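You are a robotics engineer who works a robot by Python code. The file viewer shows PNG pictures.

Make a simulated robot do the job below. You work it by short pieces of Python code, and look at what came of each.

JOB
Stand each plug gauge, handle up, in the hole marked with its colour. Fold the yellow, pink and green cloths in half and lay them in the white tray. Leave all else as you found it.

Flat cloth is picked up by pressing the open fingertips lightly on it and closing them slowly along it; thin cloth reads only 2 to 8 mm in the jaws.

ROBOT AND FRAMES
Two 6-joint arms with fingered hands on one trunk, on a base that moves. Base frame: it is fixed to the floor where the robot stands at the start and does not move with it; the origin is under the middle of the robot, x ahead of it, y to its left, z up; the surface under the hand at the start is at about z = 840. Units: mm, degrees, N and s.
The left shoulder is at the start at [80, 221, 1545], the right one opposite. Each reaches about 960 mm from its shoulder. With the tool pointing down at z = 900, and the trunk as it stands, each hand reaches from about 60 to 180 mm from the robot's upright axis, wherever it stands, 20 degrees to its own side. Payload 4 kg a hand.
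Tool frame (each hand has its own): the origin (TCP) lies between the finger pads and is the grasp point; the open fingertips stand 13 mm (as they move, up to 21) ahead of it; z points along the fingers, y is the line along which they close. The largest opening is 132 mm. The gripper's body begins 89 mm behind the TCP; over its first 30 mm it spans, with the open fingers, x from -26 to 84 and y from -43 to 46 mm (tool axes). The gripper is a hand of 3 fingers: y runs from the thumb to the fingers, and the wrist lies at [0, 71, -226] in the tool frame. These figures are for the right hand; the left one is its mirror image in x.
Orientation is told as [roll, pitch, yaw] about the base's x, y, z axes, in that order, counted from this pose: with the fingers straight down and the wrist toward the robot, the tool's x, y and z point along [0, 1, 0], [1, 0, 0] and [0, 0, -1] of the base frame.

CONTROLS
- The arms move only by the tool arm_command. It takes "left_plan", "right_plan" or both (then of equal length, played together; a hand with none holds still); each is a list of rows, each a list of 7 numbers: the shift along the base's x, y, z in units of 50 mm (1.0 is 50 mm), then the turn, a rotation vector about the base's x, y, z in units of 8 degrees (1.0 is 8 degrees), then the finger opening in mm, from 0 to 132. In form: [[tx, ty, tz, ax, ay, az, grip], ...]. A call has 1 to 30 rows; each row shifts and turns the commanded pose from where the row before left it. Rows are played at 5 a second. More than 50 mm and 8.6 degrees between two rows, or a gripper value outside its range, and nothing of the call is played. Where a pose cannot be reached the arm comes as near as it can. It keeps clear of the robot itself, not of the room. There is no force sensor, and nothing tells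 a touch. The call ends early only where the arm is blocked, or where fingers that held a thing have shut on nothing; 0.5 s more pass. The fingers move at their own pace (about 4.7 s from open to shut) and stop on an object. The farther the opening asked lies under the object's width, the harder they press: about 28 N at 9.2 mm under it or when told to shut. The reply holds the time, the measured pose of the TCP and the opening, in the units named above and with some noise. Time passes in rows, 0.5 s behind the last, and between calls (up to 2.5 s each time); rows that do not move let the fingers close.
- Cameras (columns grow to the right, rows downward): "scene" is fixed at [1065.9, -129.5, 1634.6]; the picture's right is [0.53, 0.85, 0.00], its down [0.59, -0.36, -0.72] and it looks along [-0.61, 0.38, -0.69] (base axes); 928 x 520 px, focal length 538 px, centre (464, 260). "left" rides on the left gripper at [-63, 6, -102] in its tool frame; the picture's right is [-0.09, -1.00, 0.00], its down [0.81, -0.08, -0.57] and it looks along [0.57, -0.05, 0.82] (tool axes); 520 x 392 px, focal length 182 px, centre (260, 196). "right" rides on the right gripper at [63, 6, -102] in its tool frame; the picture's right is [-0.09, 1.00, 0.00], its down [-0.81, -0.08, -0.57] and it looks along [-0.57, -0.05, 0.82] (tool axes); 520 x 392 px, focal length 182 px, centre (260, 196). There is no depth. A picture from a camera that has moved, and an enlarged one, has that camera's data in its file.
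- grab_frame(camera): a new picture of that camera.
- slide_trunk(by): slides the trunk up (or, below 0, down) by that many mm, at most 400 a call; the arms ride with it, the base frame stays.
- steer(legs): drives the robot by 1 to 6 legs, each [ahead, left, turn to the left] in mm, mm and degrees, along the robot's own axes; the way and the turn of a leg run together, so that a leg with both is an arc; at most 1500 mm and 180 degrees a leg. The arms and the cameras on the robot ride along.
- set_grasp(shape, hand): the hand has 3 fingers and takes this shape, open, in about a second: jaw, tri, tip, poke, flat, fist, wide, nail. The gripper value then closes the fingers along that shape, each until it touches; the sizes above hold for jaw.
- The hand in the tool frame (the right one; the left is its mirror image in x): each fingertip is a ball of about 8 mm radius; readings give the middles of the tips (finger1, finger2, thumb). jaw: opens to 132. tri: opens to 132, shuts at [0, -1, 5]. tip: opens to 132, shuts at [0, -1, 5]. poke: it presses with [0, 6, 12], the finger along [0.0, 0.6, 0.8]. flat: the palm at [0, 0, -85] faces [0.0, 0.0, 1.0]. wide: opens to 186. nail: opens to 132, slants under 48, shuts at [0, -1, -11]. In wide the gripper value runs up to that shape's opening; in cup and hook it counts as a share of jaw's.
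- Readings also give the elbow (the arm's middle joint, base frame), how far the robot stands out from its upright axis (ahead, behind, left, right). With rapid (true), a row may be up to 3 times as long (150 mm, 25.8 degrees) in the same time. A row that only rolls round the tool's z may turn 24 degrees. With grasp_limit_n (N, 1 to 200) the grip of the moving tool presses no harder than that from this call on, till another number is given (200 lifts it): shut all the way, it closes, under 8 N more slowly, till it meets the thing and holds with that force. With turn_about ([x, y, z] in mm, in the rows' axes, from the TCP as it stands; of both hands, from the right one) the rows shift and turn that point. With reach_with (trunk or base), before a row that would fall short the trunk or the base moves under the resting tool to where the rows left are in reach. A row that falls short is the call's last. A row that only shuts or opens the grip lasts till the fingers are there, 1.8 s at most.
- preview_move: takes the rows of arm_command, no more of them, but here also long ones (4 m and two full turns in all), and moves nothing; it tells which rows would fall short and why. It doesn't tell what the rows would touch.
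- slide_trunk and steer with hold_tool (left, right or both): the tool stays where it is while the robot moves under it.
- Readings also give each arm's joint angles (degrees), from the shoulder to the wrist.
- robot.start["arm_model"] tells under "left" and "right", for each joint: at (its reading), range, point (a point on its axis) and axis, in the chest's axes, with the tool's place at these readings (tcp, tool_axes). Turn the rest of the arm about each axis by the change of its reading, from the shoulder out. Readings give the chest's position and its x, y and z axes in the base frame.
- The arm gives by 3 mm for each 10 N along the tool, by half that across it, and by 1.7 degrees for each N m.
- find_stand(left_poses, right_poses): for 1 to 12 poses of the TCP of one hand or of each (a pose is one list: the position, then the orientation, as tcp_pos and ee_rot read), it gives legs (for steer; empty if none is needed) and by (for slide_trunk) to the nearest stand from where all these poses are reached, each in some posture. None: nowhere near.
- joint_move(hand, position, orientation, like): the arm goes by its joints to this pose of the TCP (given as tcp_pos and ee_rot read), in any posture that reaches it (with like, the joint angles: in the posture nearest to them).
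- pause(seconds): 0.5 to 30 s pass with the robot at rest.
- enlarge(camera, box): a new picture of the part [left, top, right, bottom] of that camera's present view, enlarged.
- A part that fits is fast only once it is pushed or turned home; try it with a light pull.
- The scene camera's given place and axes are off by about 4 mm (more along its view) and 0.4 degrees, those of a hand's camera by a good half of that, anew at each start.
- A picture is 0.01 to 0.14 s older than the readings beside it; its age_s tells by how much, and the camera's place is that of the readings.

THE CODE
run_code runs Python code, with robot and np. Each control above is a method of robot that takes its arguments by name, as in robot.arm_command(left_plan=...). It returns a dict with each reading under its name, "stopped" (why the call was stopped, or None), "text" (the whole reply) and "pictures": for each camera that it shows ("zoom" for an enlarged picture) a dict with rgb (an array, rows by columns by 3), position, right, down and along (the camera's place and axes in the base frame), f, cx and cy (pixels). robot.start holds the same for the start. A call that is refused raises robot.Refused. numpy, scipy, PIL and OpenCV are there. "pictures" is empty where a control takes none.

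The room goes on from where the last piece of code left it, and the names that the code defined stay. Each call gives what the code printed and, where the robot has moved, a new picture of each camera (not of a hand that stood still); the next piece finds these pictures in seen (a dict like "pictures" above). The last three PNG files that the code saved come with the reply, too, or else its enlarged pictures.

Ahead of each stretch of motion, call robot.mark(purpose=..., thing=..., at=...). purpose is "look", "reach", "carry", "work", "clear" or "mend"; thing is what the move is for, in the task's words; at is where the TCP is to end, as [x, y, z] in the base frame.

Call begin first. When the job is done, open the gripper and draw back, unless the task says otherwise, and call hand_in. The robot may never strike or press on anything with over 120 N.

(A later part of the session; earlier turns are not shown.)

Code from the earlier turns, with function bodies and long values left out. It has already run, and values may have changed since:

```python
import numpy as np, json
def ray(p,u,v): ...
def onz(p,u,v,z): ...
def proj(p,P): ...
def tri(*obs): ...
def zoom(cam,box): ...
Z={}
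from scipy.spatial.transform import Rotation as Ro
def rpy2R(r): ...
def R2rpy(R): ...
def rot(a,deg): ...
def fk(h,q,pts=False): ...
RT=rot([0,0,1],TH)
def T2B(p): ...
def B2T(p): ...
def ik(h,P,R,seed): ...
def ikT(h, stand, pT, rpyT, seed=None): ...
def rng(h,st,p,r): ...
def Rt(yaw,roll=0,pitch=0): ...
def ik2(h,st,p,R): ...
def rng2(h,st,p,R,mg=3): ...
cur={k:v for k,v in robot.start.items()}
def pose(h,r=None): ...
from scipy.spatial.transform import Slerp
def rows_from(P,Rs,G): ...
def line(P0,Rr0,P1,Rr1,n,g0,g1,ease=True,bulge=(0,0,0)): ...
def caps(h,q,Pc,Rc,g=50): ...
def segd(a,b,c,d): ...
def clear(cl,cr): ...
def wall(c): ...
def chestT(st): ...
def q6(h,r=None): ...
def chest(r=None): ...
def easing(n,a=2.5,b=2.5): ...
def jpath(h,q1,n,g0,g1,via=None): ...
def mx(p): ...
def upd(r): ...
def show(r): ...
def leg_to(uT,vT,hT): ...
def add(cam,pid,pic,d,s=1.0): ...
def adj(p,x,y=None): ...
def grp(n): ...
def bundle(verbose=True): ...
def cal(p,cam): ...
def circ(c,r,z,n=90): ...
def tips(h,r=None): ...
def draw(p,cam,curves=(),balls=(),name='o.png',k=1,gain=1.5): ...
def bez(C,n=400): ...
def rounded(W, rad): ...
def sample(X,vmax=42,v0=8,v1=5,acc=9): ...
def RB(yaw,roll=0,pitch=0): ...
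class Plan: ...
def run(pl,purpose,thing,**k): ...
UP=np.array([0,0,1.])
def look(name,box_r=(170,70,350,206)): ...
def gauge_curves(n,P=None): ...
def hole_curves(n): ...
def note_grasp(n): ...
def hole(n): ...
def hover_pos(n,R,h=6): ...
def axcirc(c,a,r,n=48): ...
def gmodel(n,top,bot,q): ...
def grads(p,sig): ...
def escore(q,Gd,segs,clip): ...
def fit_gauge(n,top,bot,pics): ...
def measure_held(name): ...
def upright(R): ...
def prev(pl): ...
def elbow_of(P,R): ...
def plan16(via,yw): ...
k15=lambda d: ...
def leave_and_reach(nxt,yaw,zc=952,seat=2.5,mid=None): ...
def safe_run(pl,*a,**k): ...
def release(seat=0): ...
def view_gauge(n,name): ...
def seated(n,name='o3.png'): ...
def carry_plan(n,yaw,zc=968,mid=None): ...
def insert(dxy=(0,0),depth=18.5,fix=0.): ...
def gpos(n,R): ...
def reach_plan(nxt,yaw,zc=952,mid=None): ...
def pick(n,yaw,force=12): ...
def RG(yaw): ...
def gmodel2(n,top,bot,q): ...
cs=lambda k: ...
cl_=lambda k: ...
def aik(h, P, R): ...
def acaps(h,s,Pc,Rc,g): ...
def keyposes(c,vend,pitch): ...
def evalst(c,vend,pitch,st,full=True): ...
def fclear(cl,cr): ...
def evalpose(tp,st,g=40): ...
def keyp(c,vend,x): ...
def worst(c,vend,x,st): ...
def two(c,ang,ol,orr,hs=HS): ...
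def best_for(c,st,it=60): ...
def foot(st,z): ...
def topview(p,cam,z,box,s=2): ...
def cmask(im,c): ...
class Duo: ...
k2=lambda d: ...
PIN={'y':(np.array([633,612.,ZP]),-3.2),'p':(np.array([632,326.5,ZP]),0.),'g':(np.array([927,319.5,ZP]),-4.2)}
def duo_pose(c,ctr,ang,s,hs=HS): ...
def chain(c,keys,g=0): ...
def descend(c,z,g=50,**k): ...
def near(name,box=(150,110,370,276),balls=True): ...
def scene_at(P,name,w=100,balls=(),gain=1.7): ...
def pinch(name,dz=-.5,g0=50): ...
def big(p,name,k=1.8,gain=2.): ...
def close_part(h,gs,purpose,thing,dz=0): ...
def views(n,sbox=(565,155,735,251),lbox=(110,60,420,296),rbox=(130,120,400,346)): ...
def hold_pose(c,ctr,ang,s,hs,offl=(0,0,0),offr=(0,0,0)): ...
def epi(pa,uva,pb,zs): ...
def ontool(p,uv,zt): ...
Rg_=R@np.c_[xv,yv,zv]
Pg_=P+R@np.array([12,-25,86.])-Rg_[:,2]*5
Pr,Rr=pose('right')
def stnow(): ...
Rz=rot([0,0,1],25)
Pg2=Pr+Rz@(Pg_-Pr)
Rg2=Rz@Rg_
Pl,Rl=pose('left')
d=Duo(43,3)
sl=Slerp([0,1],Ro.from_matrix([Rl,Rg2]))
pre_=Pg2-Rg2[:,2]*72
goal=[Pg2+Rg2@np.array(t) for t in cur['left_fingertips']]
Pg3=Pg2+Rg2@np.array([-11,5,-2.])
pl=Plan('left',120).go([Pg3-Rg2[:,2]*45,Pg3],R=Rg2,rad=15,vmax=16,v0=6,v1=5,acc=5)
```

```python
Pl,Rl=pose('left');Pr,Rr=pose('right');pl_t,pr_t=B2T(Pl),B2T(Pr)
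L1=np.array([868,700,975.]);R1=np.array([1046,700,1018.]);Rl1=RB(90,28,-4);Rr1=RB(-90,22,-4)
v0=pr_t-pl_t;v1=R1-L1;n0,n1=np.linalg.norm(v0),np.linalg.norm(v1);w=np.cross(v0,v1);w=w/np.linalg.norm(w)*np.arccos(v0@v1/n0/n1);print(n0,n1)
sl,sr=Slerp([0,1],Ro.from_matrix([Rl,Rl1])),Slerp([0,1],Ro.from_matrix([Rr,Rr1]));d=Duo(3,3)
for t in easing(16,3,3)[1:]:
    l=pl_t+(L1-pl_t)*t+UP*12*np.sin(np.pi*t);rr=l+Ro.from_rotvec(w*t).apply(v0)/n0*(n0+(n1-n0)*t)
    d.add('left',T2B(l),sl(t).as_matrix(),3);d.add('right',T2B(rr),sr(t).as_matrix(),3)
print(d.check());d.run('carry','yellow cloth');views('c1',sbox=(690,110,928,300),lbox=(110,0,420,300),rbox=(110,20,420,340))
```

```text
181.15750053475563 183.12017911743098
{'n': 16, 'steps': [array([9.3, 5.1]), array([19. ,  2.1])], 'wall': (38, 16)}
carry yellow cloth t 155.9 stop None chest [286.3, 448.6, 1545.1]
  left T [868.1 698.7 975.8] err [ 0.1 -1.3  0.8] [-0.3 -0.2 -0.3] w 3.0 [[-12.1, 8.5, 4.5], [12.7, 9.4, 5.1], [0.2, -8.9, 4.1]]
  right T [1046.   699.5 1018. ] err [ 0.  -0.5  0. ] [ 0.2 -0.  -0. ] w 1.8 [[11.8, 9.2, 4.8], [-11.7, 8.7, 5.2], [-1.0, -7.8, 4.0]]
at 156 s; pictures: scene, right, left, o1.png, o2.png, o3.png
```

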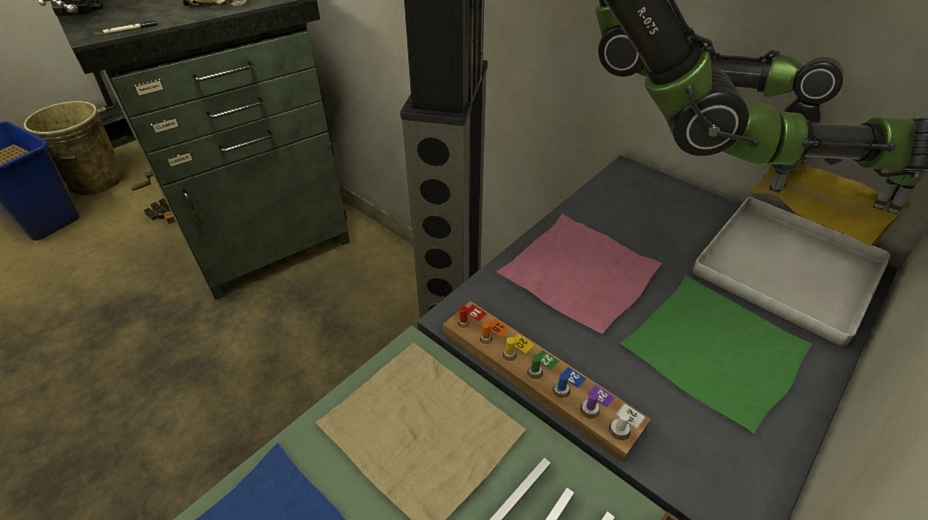

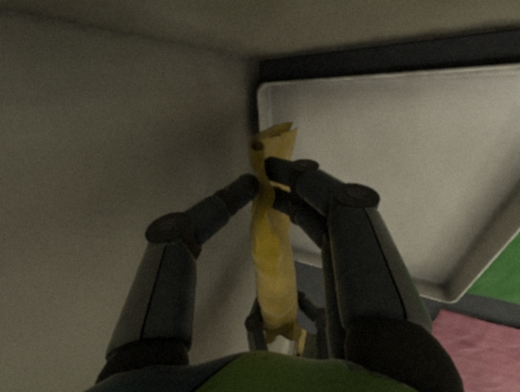

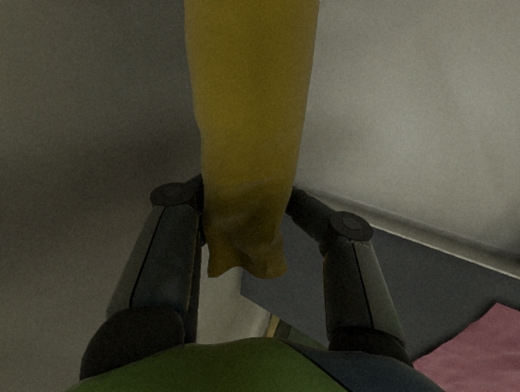

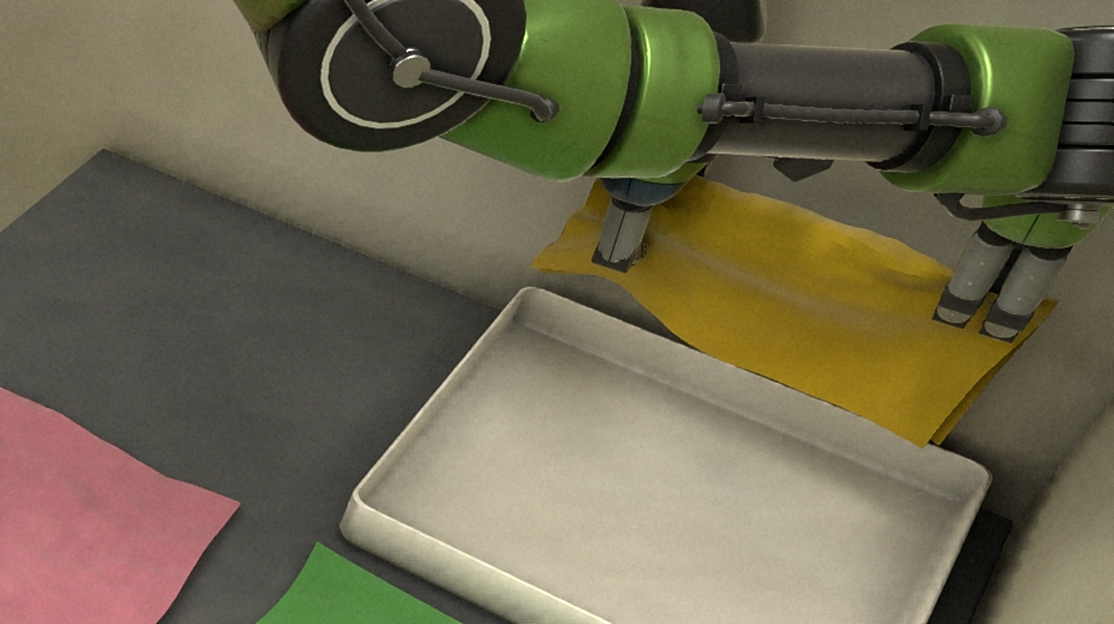

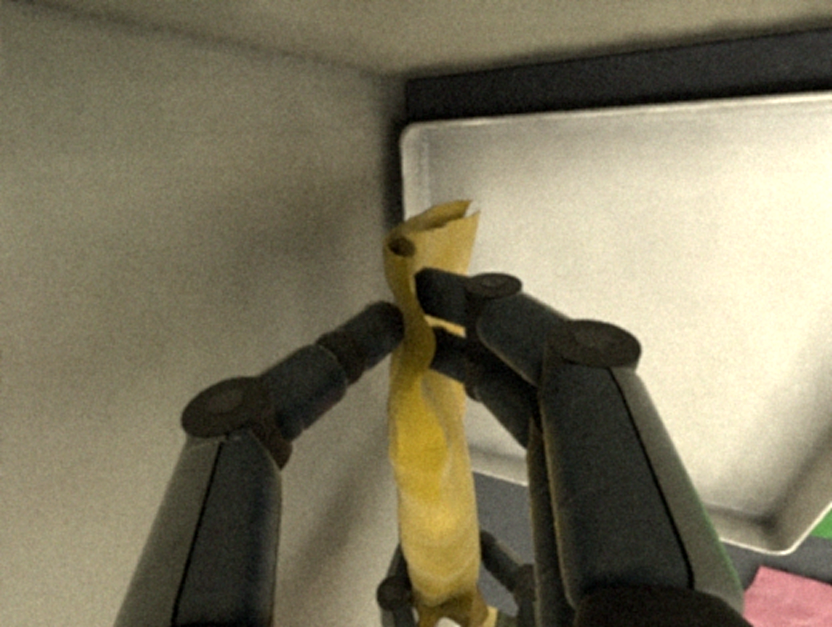

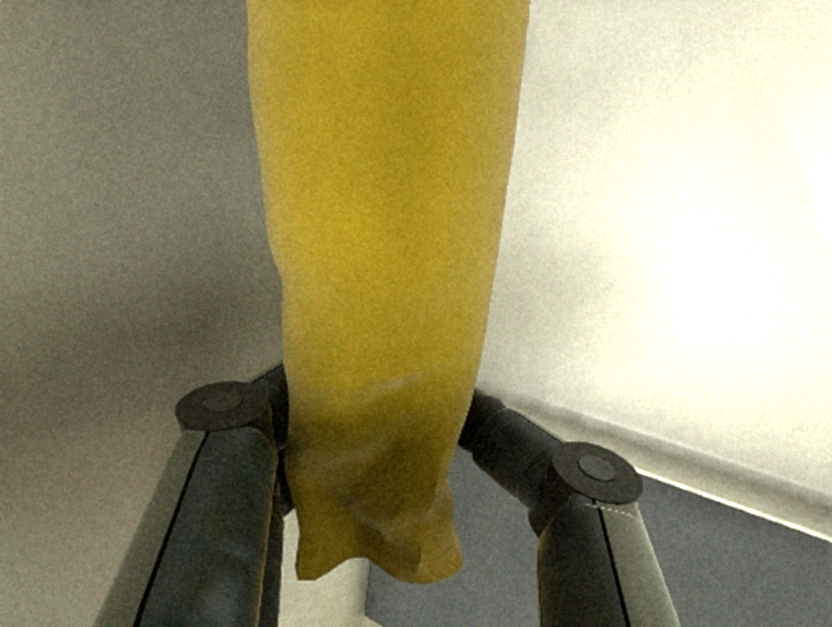

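```python
import inspect
for h in ['left','right']: print(h,B2T(pose(h)[0]).round(1),cur[h+'_gripper'] if h+'_gripper' in cur else [k for k in cur if 'grip' in k or 'open' in k])
views('d0',(380,20,640,220),(0,0,520,392),(0,0,520,392))
for k in 'slr': print(Z['d0'+k]['rgb'].shape)
```

```text
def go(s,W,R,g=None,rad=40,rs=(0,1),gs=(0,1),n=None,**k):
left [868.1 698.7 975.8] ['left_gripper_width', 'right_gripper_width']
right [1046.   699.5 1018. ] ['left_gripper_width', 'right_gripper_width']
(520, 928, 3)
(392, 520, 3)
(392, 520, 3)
at 156 s; pictures: o1.png, o2.png, o3.png
```

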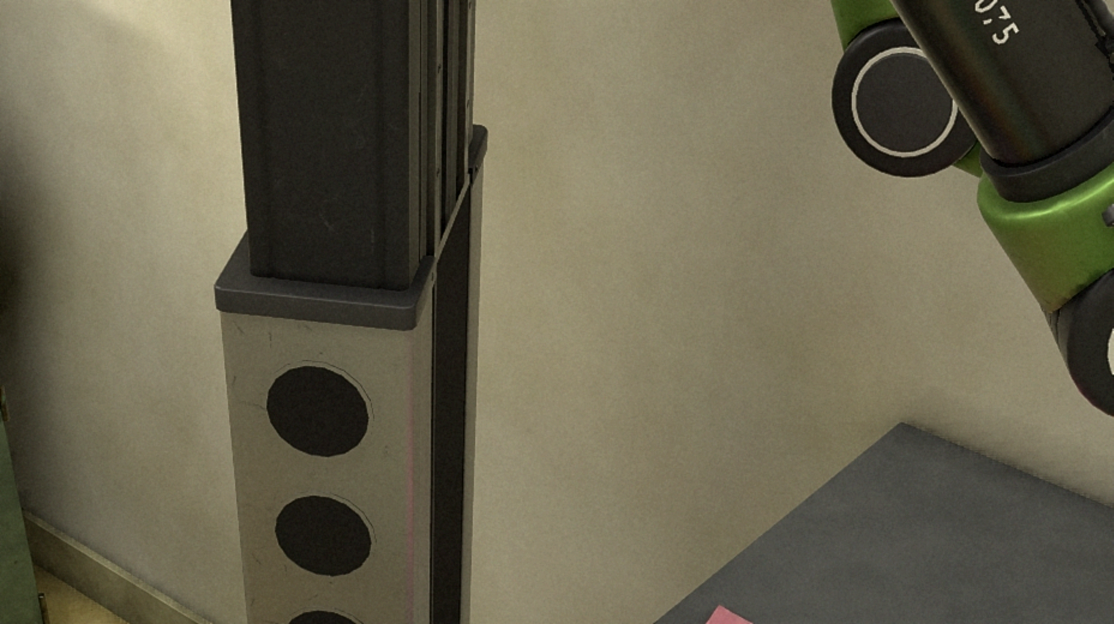

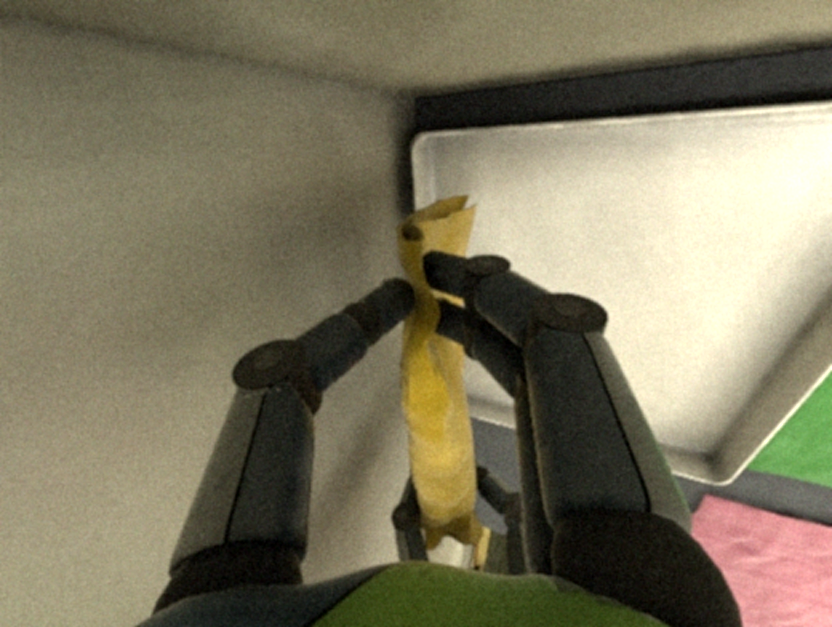

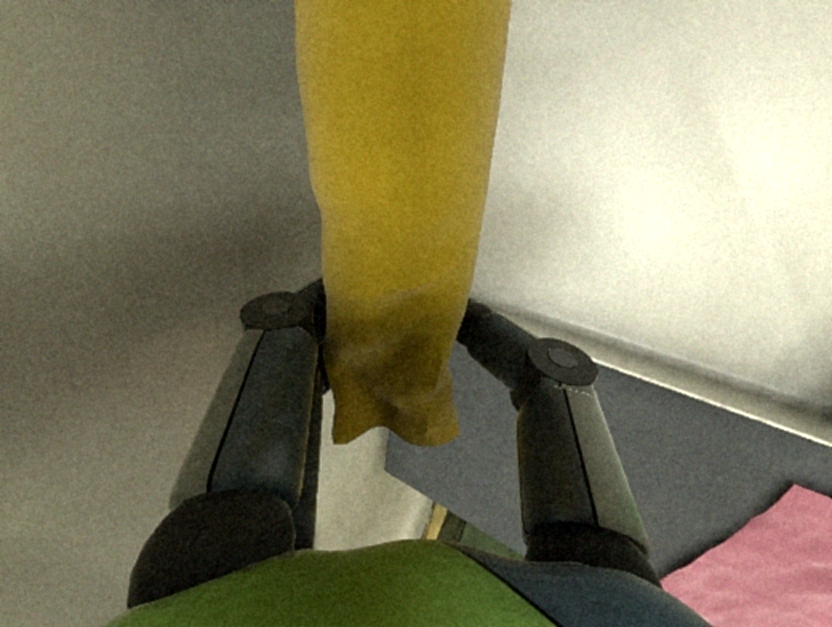

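```python
full=robot.grab_frame(camera='scene')['pictures']['scene']; big(full,'o3.png',k=1.3,gain=1.8)
pp=proj(cal(full,'scene'),np.array([T2B(np.array(x)) for x in [(810,464,846),(1104,464,846),(1104,759,846),(810,759,846),(868,700,1050),(1046,700,1050)]]));print(pp.round())
Z['d0s']=zoom('scene',[640,160,910,311]);big(Z['d0s'],'o1.png',k=1.3,gain=1.8)
Z['d0r']=zoom('right',[220,100,340,190]);big(Z['d0r'],'o2.png',k=1.6,gain=1.5)
```

```text
[[690. 273.]
 [845. 348.]
 [884. 263.]
 [744. 206.]
 [798. 151.]
 [900. 185.]]
at 156 s; pictures: o3.png, o1.png, o2.png
```

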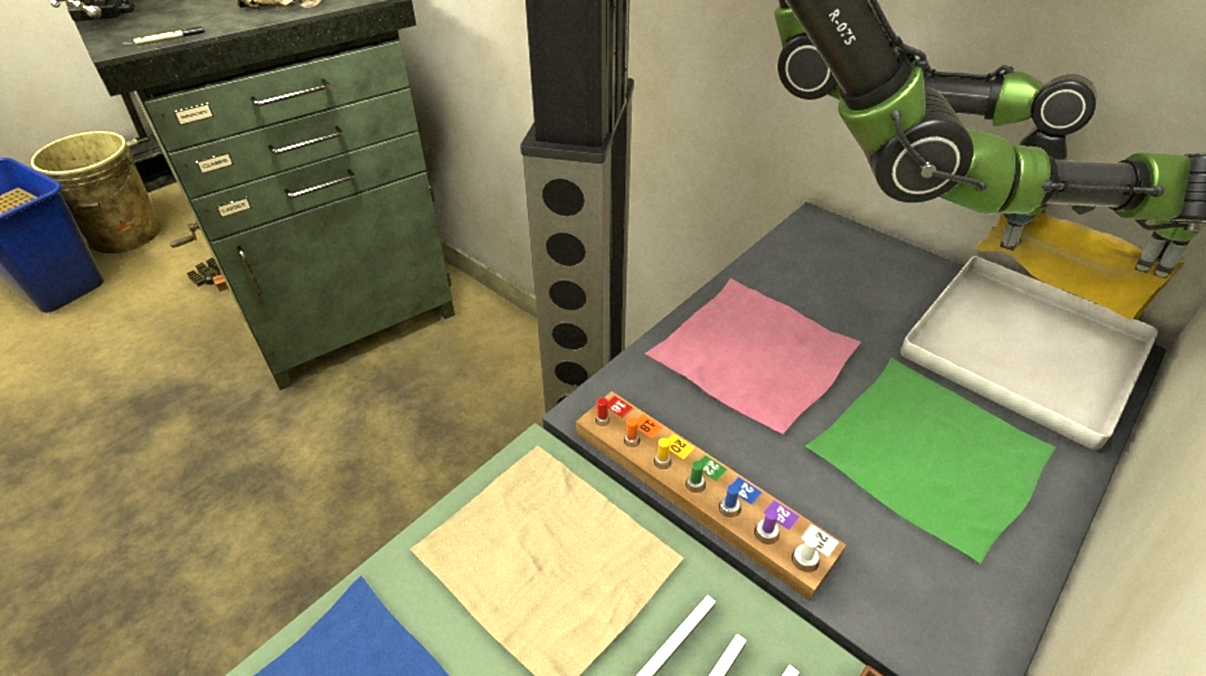

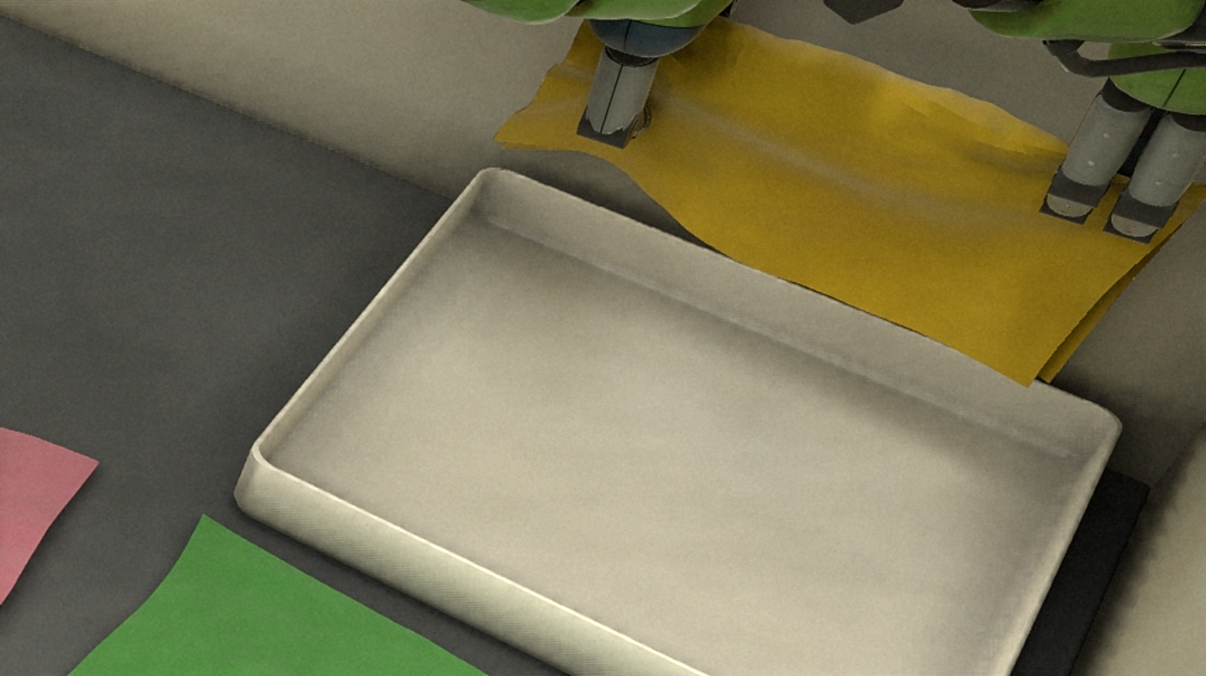

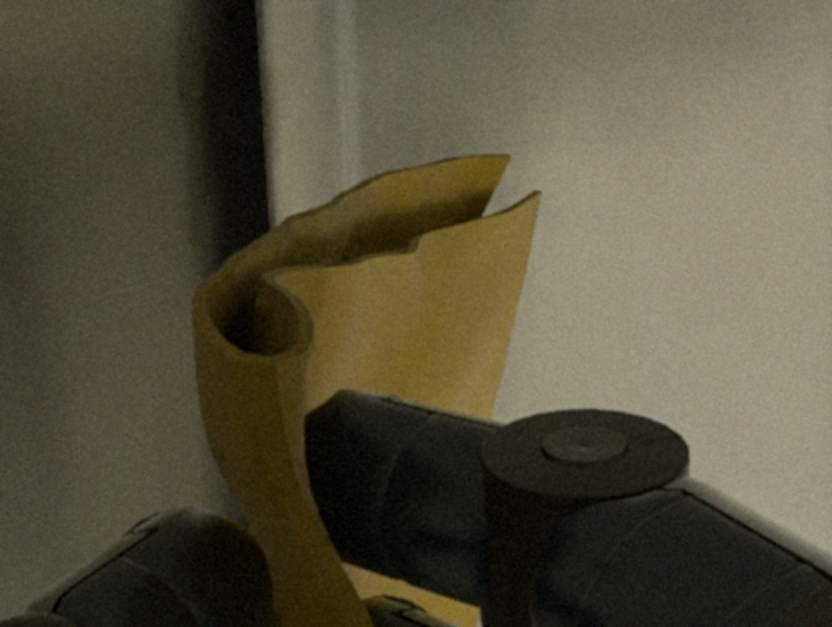

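```python
s_=cal(Z['d0s'],'scene');r_=cal(Z['d0r'],'right')
for a,b in [((1029,386),(540,191)),((1049,381),(510,155))]:
    X,e=tri((s_,a[0]/1.3,a[1]/1.3),(r_,b[0]/1.6,b[1]/1.6));print(B2T(X).round(1),e)
def onv(p,x,y,v):
    o,d=ray(p,x,y);o=B2T(o);d=B2T(d);return o+d*(v-o[1])/d[1]
def onu(p,x,y,u):
    o,d=ray(p,x,y);o=B2T(o);d=B2T(d);return o+d*(u-o[0])/d[0]
for px in [(496,141),(600,157),(660,205),(720,250),(850,305),(960,350)]:
    print(px,[onv(s_,px[0]/1.3,px[1]/1.3,v).round() for v in (700,715,730,745)])
for h in ['left','right']: print(h,[B2T(t).round() for t in tips(h)])
for px in [(585,20),(730,20),(850,55),(990,100),(1060,145)]:
    print(px,[onv(s_,px[0]/1.3,px[1]/1.3,v).round() for v in (660,675,690)])
```

```text
[1062.9  700.7  908. ] [array([0.2, 0.2]), array([-0.2,  0.7])]
[1068.5  704.8  911.4] [array([0.5, 0.4]), array([-0.4,  1.5])]
(496, 141) [array([819., 700., 926.]), array([817., 715., 917.]), array([815., 730., 907.]), array([812., 745., 898.])]
(600, 157) [array([864., 700., 938.]), array([862., 715., 929.]), array([861., 730., 920.]), array([859., 745., 911.])]
(660, 205) [array([897., 700., 926.]), array([895., 715., 917.]), array([894., 730., 907.]), array([893., 745., 898.])]
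(720, 250) [array([928., 700., 915.]), array([927., 715., 906.]), array([927., 730., 896.]), array([926., 745., 887.])]
(850, 305) [array([986., 700., 913.]), array([986., 715., 904.]), array([986., 730., 894.]), array([986., 745., 885.])]
(960, 350) [array([1033.,  700.,  913.]), array([1033.,  715.,  903.]), array([1034.,  730.,  893.]), array([1035.,  745.,  884.])]
left [array([880., 708., 977.]), array([856., 709., 975.]), array([868., 693., 968.])]
right [array([1058.,  693., 1011.]), array([1035.,  693., 1009.]), array([1045.,  708., 1017.])]
(585, 20) [array([ 838.,  660., 1025.]), array([ 836.,  675., 1016.]), array([ 834.,  690., 1008.])]
(730, 20) [array([ 891.,  660., 1048.]), array([ 890.,  675., 1040.]), array([ 888.,  690., 1032.])]
(850, 55) [array([ 938.,  660., 1051.]), array([ 937.,  675., 1043.]), array([ 937.,  690., 1035.])]
(990, 100) [array([ 991.,  660., 1052.]), array([ 991.,  675., 1044.]), array([ 991.,  690., 1036.])]
(1060, 145) [array([1021.,  660., 1044.]), array([1021.,  675., 1036.]), array([1022.,  690., 1027.])]
at 156 s; pictures: none, as the robot has not moved
```

```python
st=stnow();print(np.round(st,1))
def E(lp,lr,rp,rr,lpit=-4,rpit=-4,ly=90,ry=-90):
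    m=evalpose({'left':(np.array(lp,float),RT.T@RB(ly,lr,lpit)),'right':(np.array(rp,float),RT.T@RB(ry,rr,rpit))},st)
    return {k:round(float(v)) for k,v in m.items() if v<60}
print(E((878,724,915),30,(1056,724,956),22))
print(E((878,724,915),30,(1056,724,956),26))
for lr in (40,45,50,55):
  for rr in (25,32,40):
    print(lr,rr,E((878,680,882),lr,(1056,630,874),rr))
```

```text
[ 401.4  341.3   29.7 1545.1]
{'rreach': -36}
{'rreach': -36}
40 25 {'rreach': -45}
40 32 {'rreach': -52}
40 40 {'rreach': -66}
45 25 {'rreach': -45}
45 32 {'rreach': -52}
45 40 {'rreach': -66}
50 25 {'rreach': -45}
50 32 {'rreach': -52}
50 40 {'rreach': -66}
55 25 {'rreach': -45}
55 32 {'rreach': -52}
55 40 {'rreach': -66}
at 156 s; pictures: none, as the robot has not moved
```

```python
for pit in (-4,-9,-14,-18):
  for u in (1046,1054):
    print(pit,u,E((u-178,724,915),30,(u,724,956),22,lpit=-4,rpit=pit),E((u-178,680,882),48,(u,630,874),25,rpit=pit))
print(cur['right_joint_angles'] if 'right_joint_angles' in cur else [k for k in cur])
```

```text
-4 1046 {'rq4': -5, 'arms': 53, 'wall': 15} {'rreach': -38}
-4 1054 {'rreach': -35} {'rreach': -43}
-9 1046 {'rq4': 19, 'arms': 44, 'wall': 15} {'rq4': -10, 'arms': 37}
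-9 1054 {'rq4': 8, 'arms': 44, 'wall': 15} {'rreach': -35}
-14 1046 {'rq4': 31, 'arms': 35, 'wall': 15} {'rq4': 13, 'arms': 28}
-14 1054 {'rq4': 24, 'arms': 35, 'wall': 15} {'lq4': 59, 'rq4': 0, 'arms': 28}
-18 1046 {'rq4': 38, 'arms': 28, 'wall': 15} {'rq4': 22, 'arms': 21}
-18 1054 {'rq4': 32, 'arms': 28, 'wall': 15} {'lq4': 59, 'rq4': 13, 'arms': 21}
['stopped', 'text', 'time_s', 'left_tcp_pos', 'left_ee_rot', 'left_gripper_width', 'left_shape', 'left_fingertips', 'left_joint angles', 'left_elbow', 'right_tcp_pos', 'right_ee_rot', 'right_gripper_width', 'right_shape', 'right_fingertips', 'right_joint angles', 'right_elbow', 'trunk travel left (down, up)', 'robot x, y, heading', 'stands out', 'chest position', 'chest axes', 'pictures', 'arm_model', "left joints allow a turn about the tool's z of", "right joints allow a turn about the tool's z of", 'right hand out of reach, approached as far as the arm can', 'stopped in row 3 (right hand)']
at 156 s; pictures: none, as the robot has not moved
```

```python
def Ev(tp,st):
    m=evalpose({h:(B2T(p),RT.T@R) for h,(p,R) in tp.items()},st);return {k:round(float(v)) for k,v in m.items() if v<45}
for z in (1545,1520,1505,1490):
    st=stnow()[:3]+(z,)
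    print(z,'lay',E((878,724,915),30,(1056,724,956),22,rpit=-6),E((878,680,882),48,(1056,630,874),25,rpit=-7))
    for c in 'pg':
        ctr,a=PIN[c]
        print('   ',c,Ev(duo_pose(c,ctr,a,0),st),Ev(duo_pose(c,ctr+UP*60,a,0),st),Ev(duo_pose(c,ctr+UP*150,a,0.3),st),Ev(duo_pose(c,np.array([957,620,1005.]),0,0.7),st),Ev(duo_pose(c,np.array([957,540,878.]),0,1),st))
print(cur['trunk travel left (down, up)'])
```

```text
1545 lay {'rreach': -32} {'rreach': -40}
    p {'rbody': 44} {'rbody': 43} {'rq4': 26, 'rbody': 11} {} {}
    g {} {} {'arms': 26} {} {}
1520 lay {'rq4': 23, 'arms': 50, 'wall': 15} {'rq4': 15, 'arms': 41}
    p {'rbody': 44} {'rbody': 43} {'lq4': 39, 'rq4': 17, 'rbody': 10} {} {}
    g {} {} {'arms': 19} {} {}
1505 lay {'rq4': 35, 'arms': 50, 'wall': 15} {'rq4': 32, 'arms': 41}
    p {'rbody': 44} {'rq4': 43, 'rbody': 43} {'lq4': 35, 'rq4': 13, 'rbody': 11} {'lj6': 41} {}
    g {} {'arms': 43} {'arms': 15} {'lj6': 40} {}
1490 lay {'rq4': 45, 'arms': 50, 'wall': 15} {'rq4': 44, 'arms': 41}
    p {'rbody': 43} {'rq4': 38, 'rbody': 43} {'lq4': 31, 'rq4': 8, 'rbody': 11} {'lj6': 34} {}
    g {} {'arms': 37} {'arms': 12} {'lj6': 33} {}
[-798.0, 42.0]
at 156 s; pictures: none, as the robot has not moved
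```

```python
def T(*a): return T2B(np.array(a,float))
def layplan():
    d=Duo(3,3)
    L0=B2T(pose('left')[0]);R0=B2T(pose('right')[0])
    Lw=[(877,721,922),(877,722,912),(877,712,902),(877,700,895),(877,690,889),(877,680,885),(877,672,883)]
    Rw=[(1055,721,964),(1055,722,954),(1055,712,943),(1055,690,927),(1055,665,905),(1055,645,885),(1055,630,873)]
    lr=[28,29,32,37,42,47,50];rr=[22,22,23,24,25,26,27]
    # approach
    n=4
    for i in range(1,n):
        t=[0,.2,.5,.8][i]
        d.add('left',T2B(L0+(np.array(Lw[0])-L0)*t),RB(90,28,-4),3);d.add('right',T2B(R0+(np.array(Rw[0])-R0)*t),RB(-90,22,-4-2*t),3)
    K=len(Lw)
    ts=np.r_[0,1,np.arange(1.6,K-1+.01,.55)];ts[-1]=K-1
    from scipy.interpolate import PchipInterpolator as PI
    fl=PI(range(K),np.c_[Lw,lr]);fr=PI(range(K),np.c_[Rw,rr])
    for t in ts:
        a=fl(t);b=fr(t);d.add('left',T2B(a[:3]),RB(90,a[3],-4),3);d.add('right',T2B(b[:3]),RB(-90,b[3],-6),3)
    return d
d=layplan();print(d.check());print(d.prev())
```

```text
{'n': 14, 'steps': [array([17.7,  2.8]), array([18.9,  0.6])], 'rq4': (9, 4), 'wall': (17, 4), 'rreach': (-43, 14)}
['right hand would fall short: row 11, 13 (row 11: the arm is stretched; short by 17.0 mm and 1.0 degrees; the last pose is in reach with the trunk moved by -100.0 mm; with reach_with the robot looks for a place from which the rows are in reach)']
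at 156 s; pictures: scene
```

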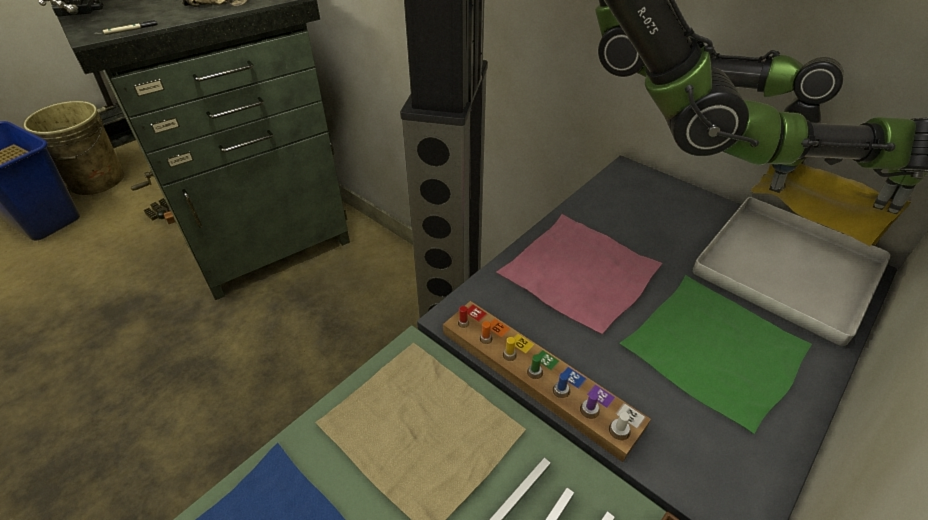

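```python
robot.mark(purpose='carry',thing='yellow cloth',at=[round(float(x),1) for x in T(1055,630,873)])
r=upd(robot.slide_trunk(by=-30));print(r['stopped'],r['chest position'],[B2T(pose(h)[0]).round(1) for h in('left','right')])
d=layplan();print(d.check());print(d.prev())
for h in('left','right'): print(h,[tuple(B2T(p).round()) for p in d.pl[h].P])
```

```text
None [286.1, 448.4, 1514.9] [array([868.9, 698.6, 945.3]), array([1046. ,  699.4,  988. ])]
{'n': 14, 'steps': [array([10. ,  2.8]), array([18.9,  0.6])], 'rq4': (14, 14), 'arms': (41, 13), 'wall': (17, 5)}
['every row is in reach']
left [(np.float64(869.0), np.float64(699.0), np.float64(945.0)), (np.float64(871.0), np.float64(703.0), np.float64(941.0)), (np.float64(873.0), np.float64(710.0), np.float64(934.0)), (np.float64(875.0), np.float64(717.0), np.float64(927.0)), (np.float64(877.0), np.float64(721.0), np.float64(922.0)), (np.float64(877.0), np.float64(722.0), np.float64(912.0)), (np.float64(877.0), np.float64(717.0), np.float64(906.0)), (np.float64(877.0), np.float64(710.0), np.float64(901.0)), (np.float64(877.0), np.float64(704.0), np.float64(897.0)), (np.float64(877.0), np.float64(697.0), np.float64(893.0)), (np.float64(877.0), np.float64(692.0), np.float64(890.0)), (np.float64(877.0), np.float64(686.0), np.float64(887.0)), (np.float64(877.0), np.float64(681.0), np.float64(885.0)), (np.float64(877.0), np.float64(676.0), np.float64(884.0)), (np.float64(877.0), np.float64(672.0), np.float64(883.0))]
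right [(np.float64(1046.0), np.float64(699.0), np.float64(988.0)), (np.float64(1048.0), np.float64(704.0), np.float64(983.0)), (np.float64(1051.0), np.float64(710.0), np.float64(976.0)), (np.float64(1053.0), np.float64(717.0), np.float64(969.0)), (np.float64(1055.0), np.float64(721.0), np.float64(964.0)), (np.float64(1055.0), np.float64(722.0), np.float64(954.0)), (np.float64(1055.0), np.float64(717.0), np.float64(948.0)), (np.float64(1055.0), np.float64(710.0), np.float64(941.0)), (np.float64(1055.0), np.float64(697.0), np.float64(932.0)), (np.float64(1055.0), np.float64(684.0), np.float64(922.0)), (np.float64(1055.0), np.float64(670.0), np.float64(909.0)), (np.float64(1055.0), np.float64(657.0), np.float64(897.0)), (np.float64(1055.0), np.float64(647.0), np.float64(887.0)), (np.float64(1055.0), np.float64(638.0), np.float64(879.0)), (np.float64(1055.0), np.float64(630.0), np.float64(873.0))]
at 157 s; pictures: scene, right, left
```

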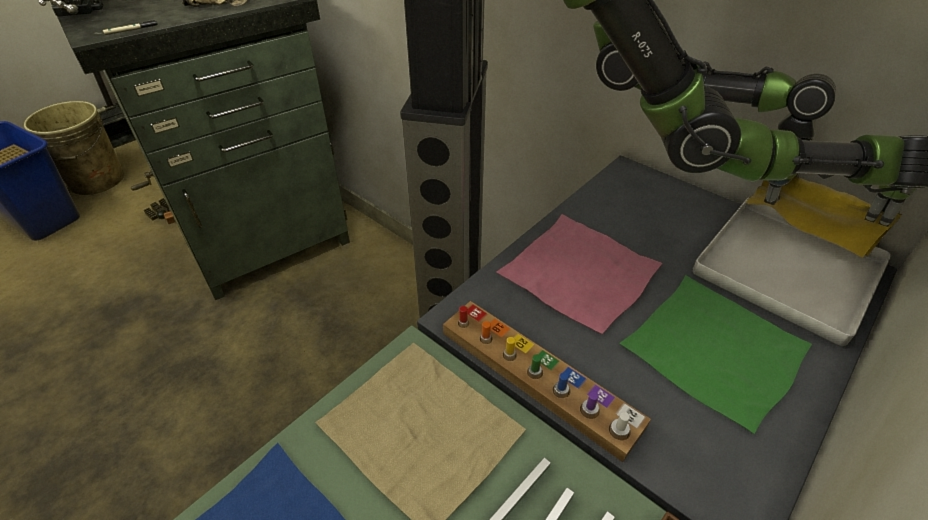

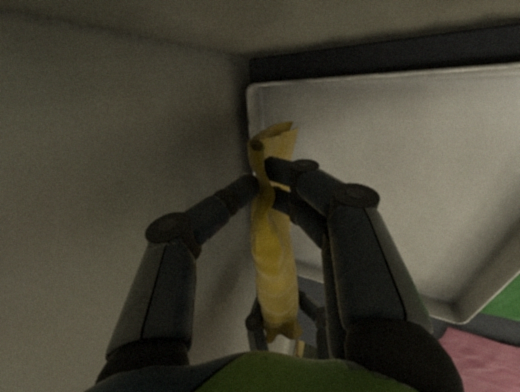

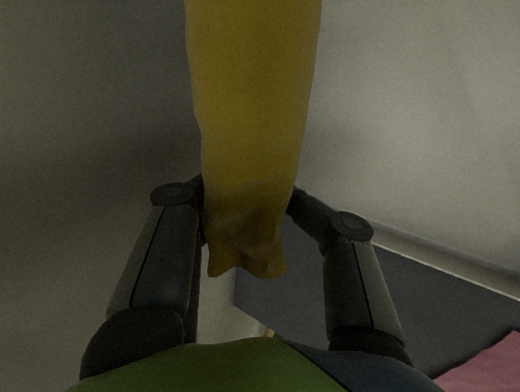

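```python
Z['d1s']=zoom('scene',[640,160,910,311]);big(Z['d1s'],'o1.png',k=1.3,gain=1.8)
p=zoom('scene',[725,170,815,220]);big(p,'o2.png',k=1.2,gain=2.)
Z['d1z']=p
```

```text
at 157 s; pictures: o1.png, o2.png
```

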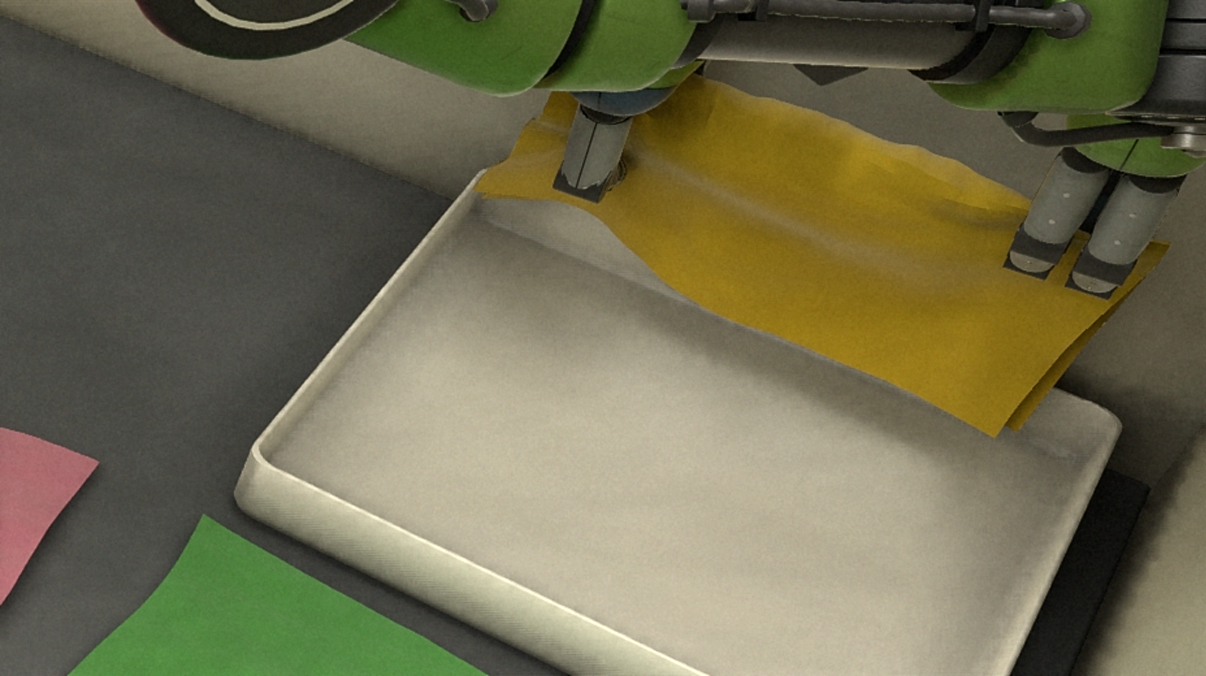

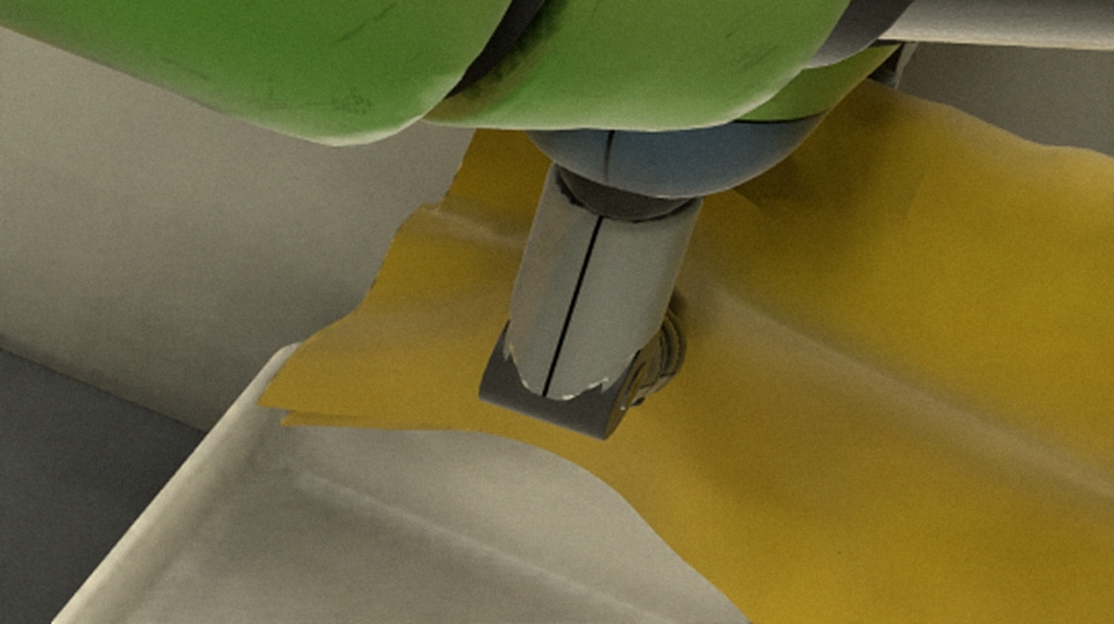

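```python
from scipy.interpolate import PchipInterpolator as PI
def layplan():
    d=Duo(3,3)
    L0=B2T(pose('left')[0]);R0=B2T(pose('right')[0])
    Lw=[L0,(877,706,938),(880,714,922),(880,715,911),(880,708,902),(880,698,895),(880,688,889),(880,679,885),(880,671,883)]
    Rw=[R0,(1054,708,981),(1057,718,965),(1057,719,953),(1057,710,942),(1057,688,926),(1057,663,904),(1057,643,885),(1057,629,873)]
    lr=[28,28,28,29,32,37,42,47,50];rr=[22,22,22,22,23,24,25,26,27];rp=[-4,-4.5,-5.5,-6,-6,-6,-6.5,-7,-7]
    K=len(Lw);fl=PI(range(K),np.c_[Lw,lr]);fr=PI(range(K),np.c_[Rw,rr,rp])
    for t in [.5,1.2,2,2.8,3.5,4.2,4.8,5.4,6,6.6,7.2,7.7,8]:
        a=fl(t);b=fr(t);d.add('left',T2B(a[:3]),RB(90,a[3],-4),3);d.add('right',T2B(b[:3]),RB(-90,b[3],b[4]),3)
    return d
d=layplan();print(d.check());r=d.run('carry','yellow cloth')
views('d2',(640,160,910,311),(0,0,520,392),(0,0,520,392))
```

```text
{'n': 13, 'steps': [array([15. ,  3.2]), array([20.2,  0.8])], 'rq4': (16, 13), 'arms': (38, 13), 'wall': (23, 4)}
carry yellow cloth t 161.0 stop None chest [286.6, 448.1, 1514.9]
  left T [879.1 672.1 882.9] err [-0.9  1.1 -0.1] [ 0.3 -0.  -0.3] w 3.0 [[-12.1, 8.5, 4.5], [12.7, 9.4, 5.1], [0.2, -8.9, 4.1]]
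  right T [1057.3  630.1  873.1] err [0.3 1.1 0.1] [-0.2  0.1 -0.1] w 1.8 [[11.8, 9.2, 4.8], [-11.7, 8.7, 5.2], [-1.0, -7.8, 4.0]]
at 161 s; pictures: scene, right, left, o1.png, o2.png, o3.png
```

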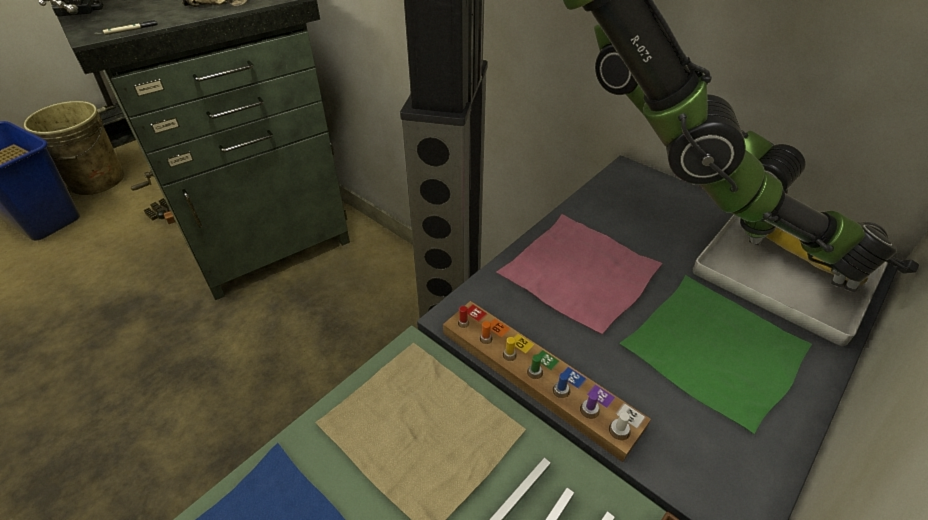

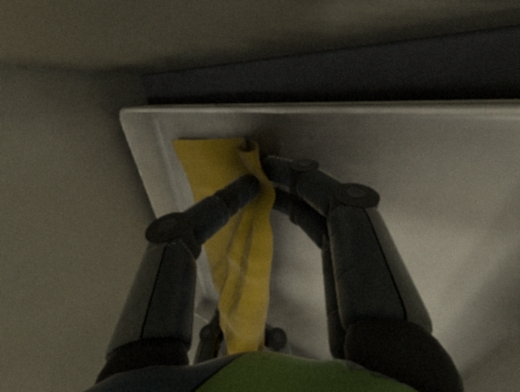

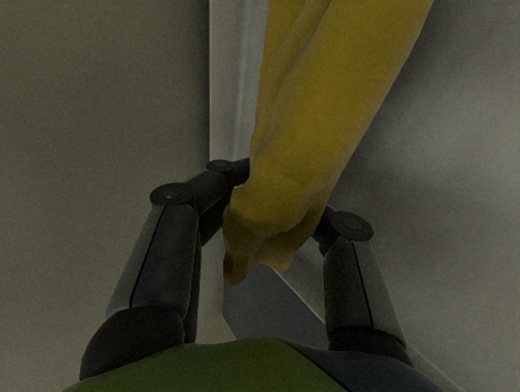

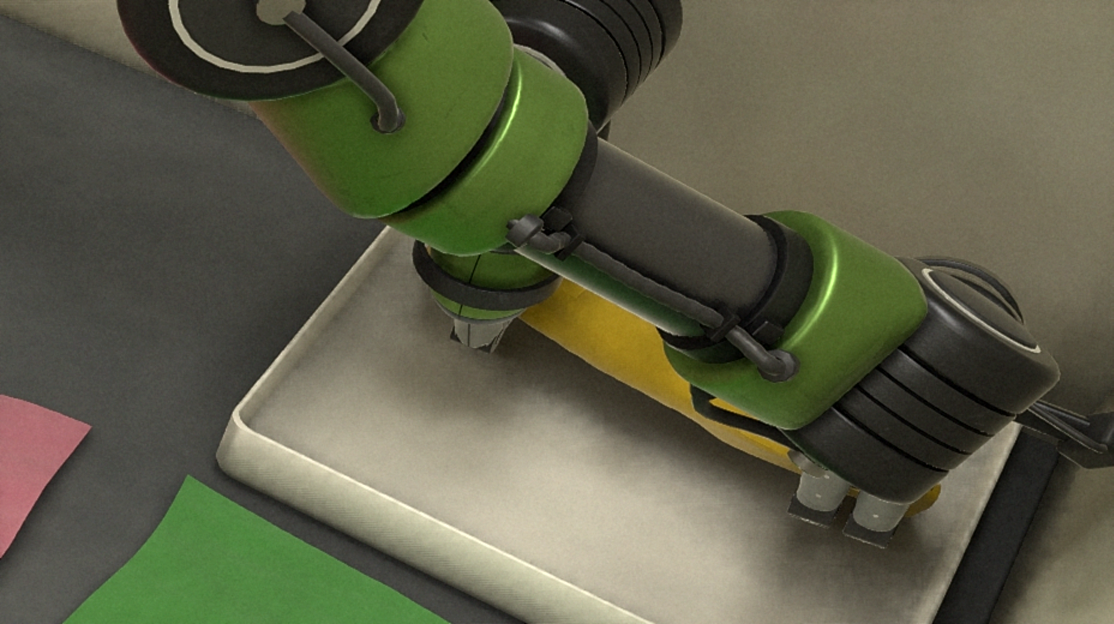

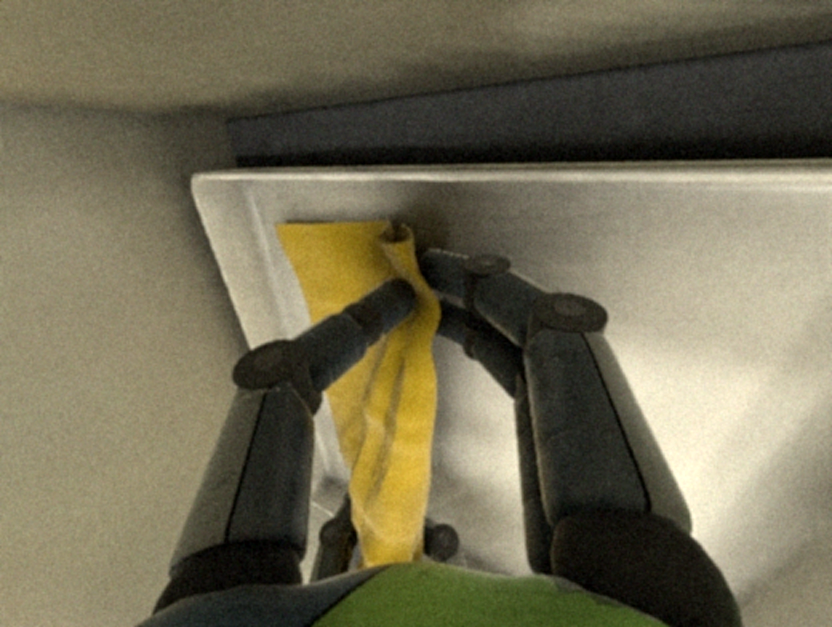

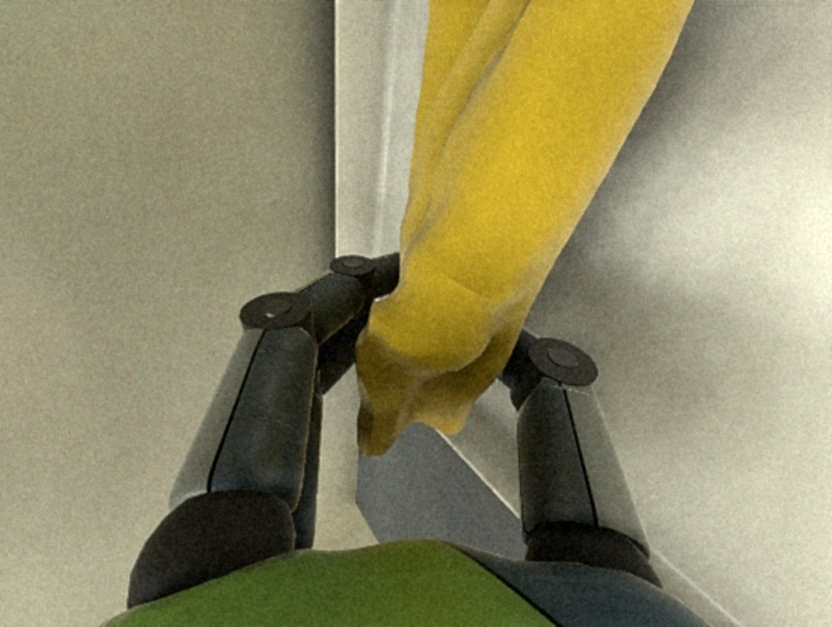

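```python
d=Duo(3,3)
L0=B2T(pose('left')[0]);R0=B2T(pose('right')[0])
rows=[# dL(v,z), rollL, gL ; dR(v,z), rollR, gR
 ((0,0),50,10,(0,0),27,9),((0,0),50,16,(0,0.5),27,15),((-1,1),50,22,(-1,1.5),27,21),((-3,2.5),50,28,(-2,3),27,27),((-7,5),50,34,(-4,6),27,32),((-14,9),50,40,(-8,11),27,37),
 ((-25,16),50,45,(-14,19),27,42),((-40,25),49,48,(-23,30),26,46),((-57,37),47,50,(-34,44),25,50),((-75,52),44,50,(-47,60),24,50),((-90,68),40,50,(-58,76),23,50),((-100,82),36,50,(-66,90),22,50),((-104,89),34,50,(-70,97),22,50)]
for i,(a,lr,gl,b,rr,gr) in enumerate(rows):
    du=-[0,0,0,0,0,0,0,0,1,4,9,15,19][i]
    d.add('left',T2B(L0+[du,*a]),RB(90,lr,-4),gl);d.add('right',T2B(R0+[du,*b]),RB(-90,rr,-7),gr)
print(d.check());r=d.run('clear','yellow cloth')
views('d3',(640,160,910,311),(0,0,520,392),(0,0,520,392))
```

```text
Traceback (most recent call last):
  File "code109", line 9, in <module>
    print(d.check());r=d.run('clear','yellow cloth')
          ~~~~~~~^^
  File "code58", line 21, in check
    return dict(n=i,steps=[np.round(mx(p.rows()),1) for p in s.pl.values()],**{k:v for k,v in w.items() if v[0]<45})
                                       ~~~~~~^^
  File "code20", line 35, in rows
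    def rows(s): return rows_from(s.P,s.R,s.G)
                        ~~~~~~~~~^^^^^^^^^^^^^
  File "code9", line 13, in rows_from
    d=(np.array(P[i])-np.array(P[i-1]))/50; w=np.degrees(Ro.from_matrix(Rs[i]@Rs[i-1].T).as_rotvec())/8
                                                         ~~~~~~~~~~~~~~^^^^^^^^^^^^^^^^^
ValueError: Expected `matrix` to have shape (3, 3) or (N, 3, 3), got (3,)
at 161 s; pictures: none, as the robot has not moved
```

```python
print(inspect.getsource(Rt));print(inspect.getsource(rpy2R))
import types,dis
def gl_names(f):
    out=set()
    def walk(c):
        for ins in dis.get_instructions(c):
            if ins.opname=='LOAD_GLOBAL': out.add(ins.argval)
        for k in c.co_consts:
            if isinstance(k,types.CodeType): walk(k)
    walk(f.__code__);return out
used={}
for n,f in list(globals().items()):
    fs=[f] if isinstance(f,types.FunctionType) and f.__globals__ is globals() else [g for g in vars(f).values() if isinstance(g,types.FunctionType) and g.__globals__ is globals()] if isinstance(f,type) else []
    for g in fs:
        for x in gl_names(g): used.setdefault(x,set()).add(n)
for x in ['R0','L0','T','E','Ev','st','PI','rows','full','p','d','r','a','b','i','lr','rr','gl','gr','du','ctr','c','z','u','pit','s_','r_','onv','onu','pp','X','e']:
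    if x in used: print(x,used[x])
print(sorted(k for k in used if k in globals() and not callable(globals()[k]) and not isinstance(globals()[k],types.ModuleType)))
```

```text
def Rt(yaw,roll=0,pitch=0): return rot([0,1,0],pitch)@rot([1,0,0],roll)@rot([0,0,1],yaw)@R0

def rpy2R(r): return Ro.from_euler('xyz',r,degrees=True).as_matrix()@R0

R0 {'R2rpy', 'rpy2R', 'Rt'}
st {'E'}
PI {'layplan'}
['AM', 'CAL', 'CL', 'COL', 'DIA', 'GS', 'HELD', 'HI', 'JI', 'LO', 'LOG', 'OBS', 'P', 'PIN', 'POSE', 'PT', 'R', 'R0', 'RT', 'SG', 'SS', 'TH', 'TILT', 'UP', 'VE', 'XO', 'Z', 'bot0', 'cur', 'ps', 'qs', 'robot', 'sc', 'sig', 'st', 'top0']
at 161 s; pictures: none, as the robot has not moved
```

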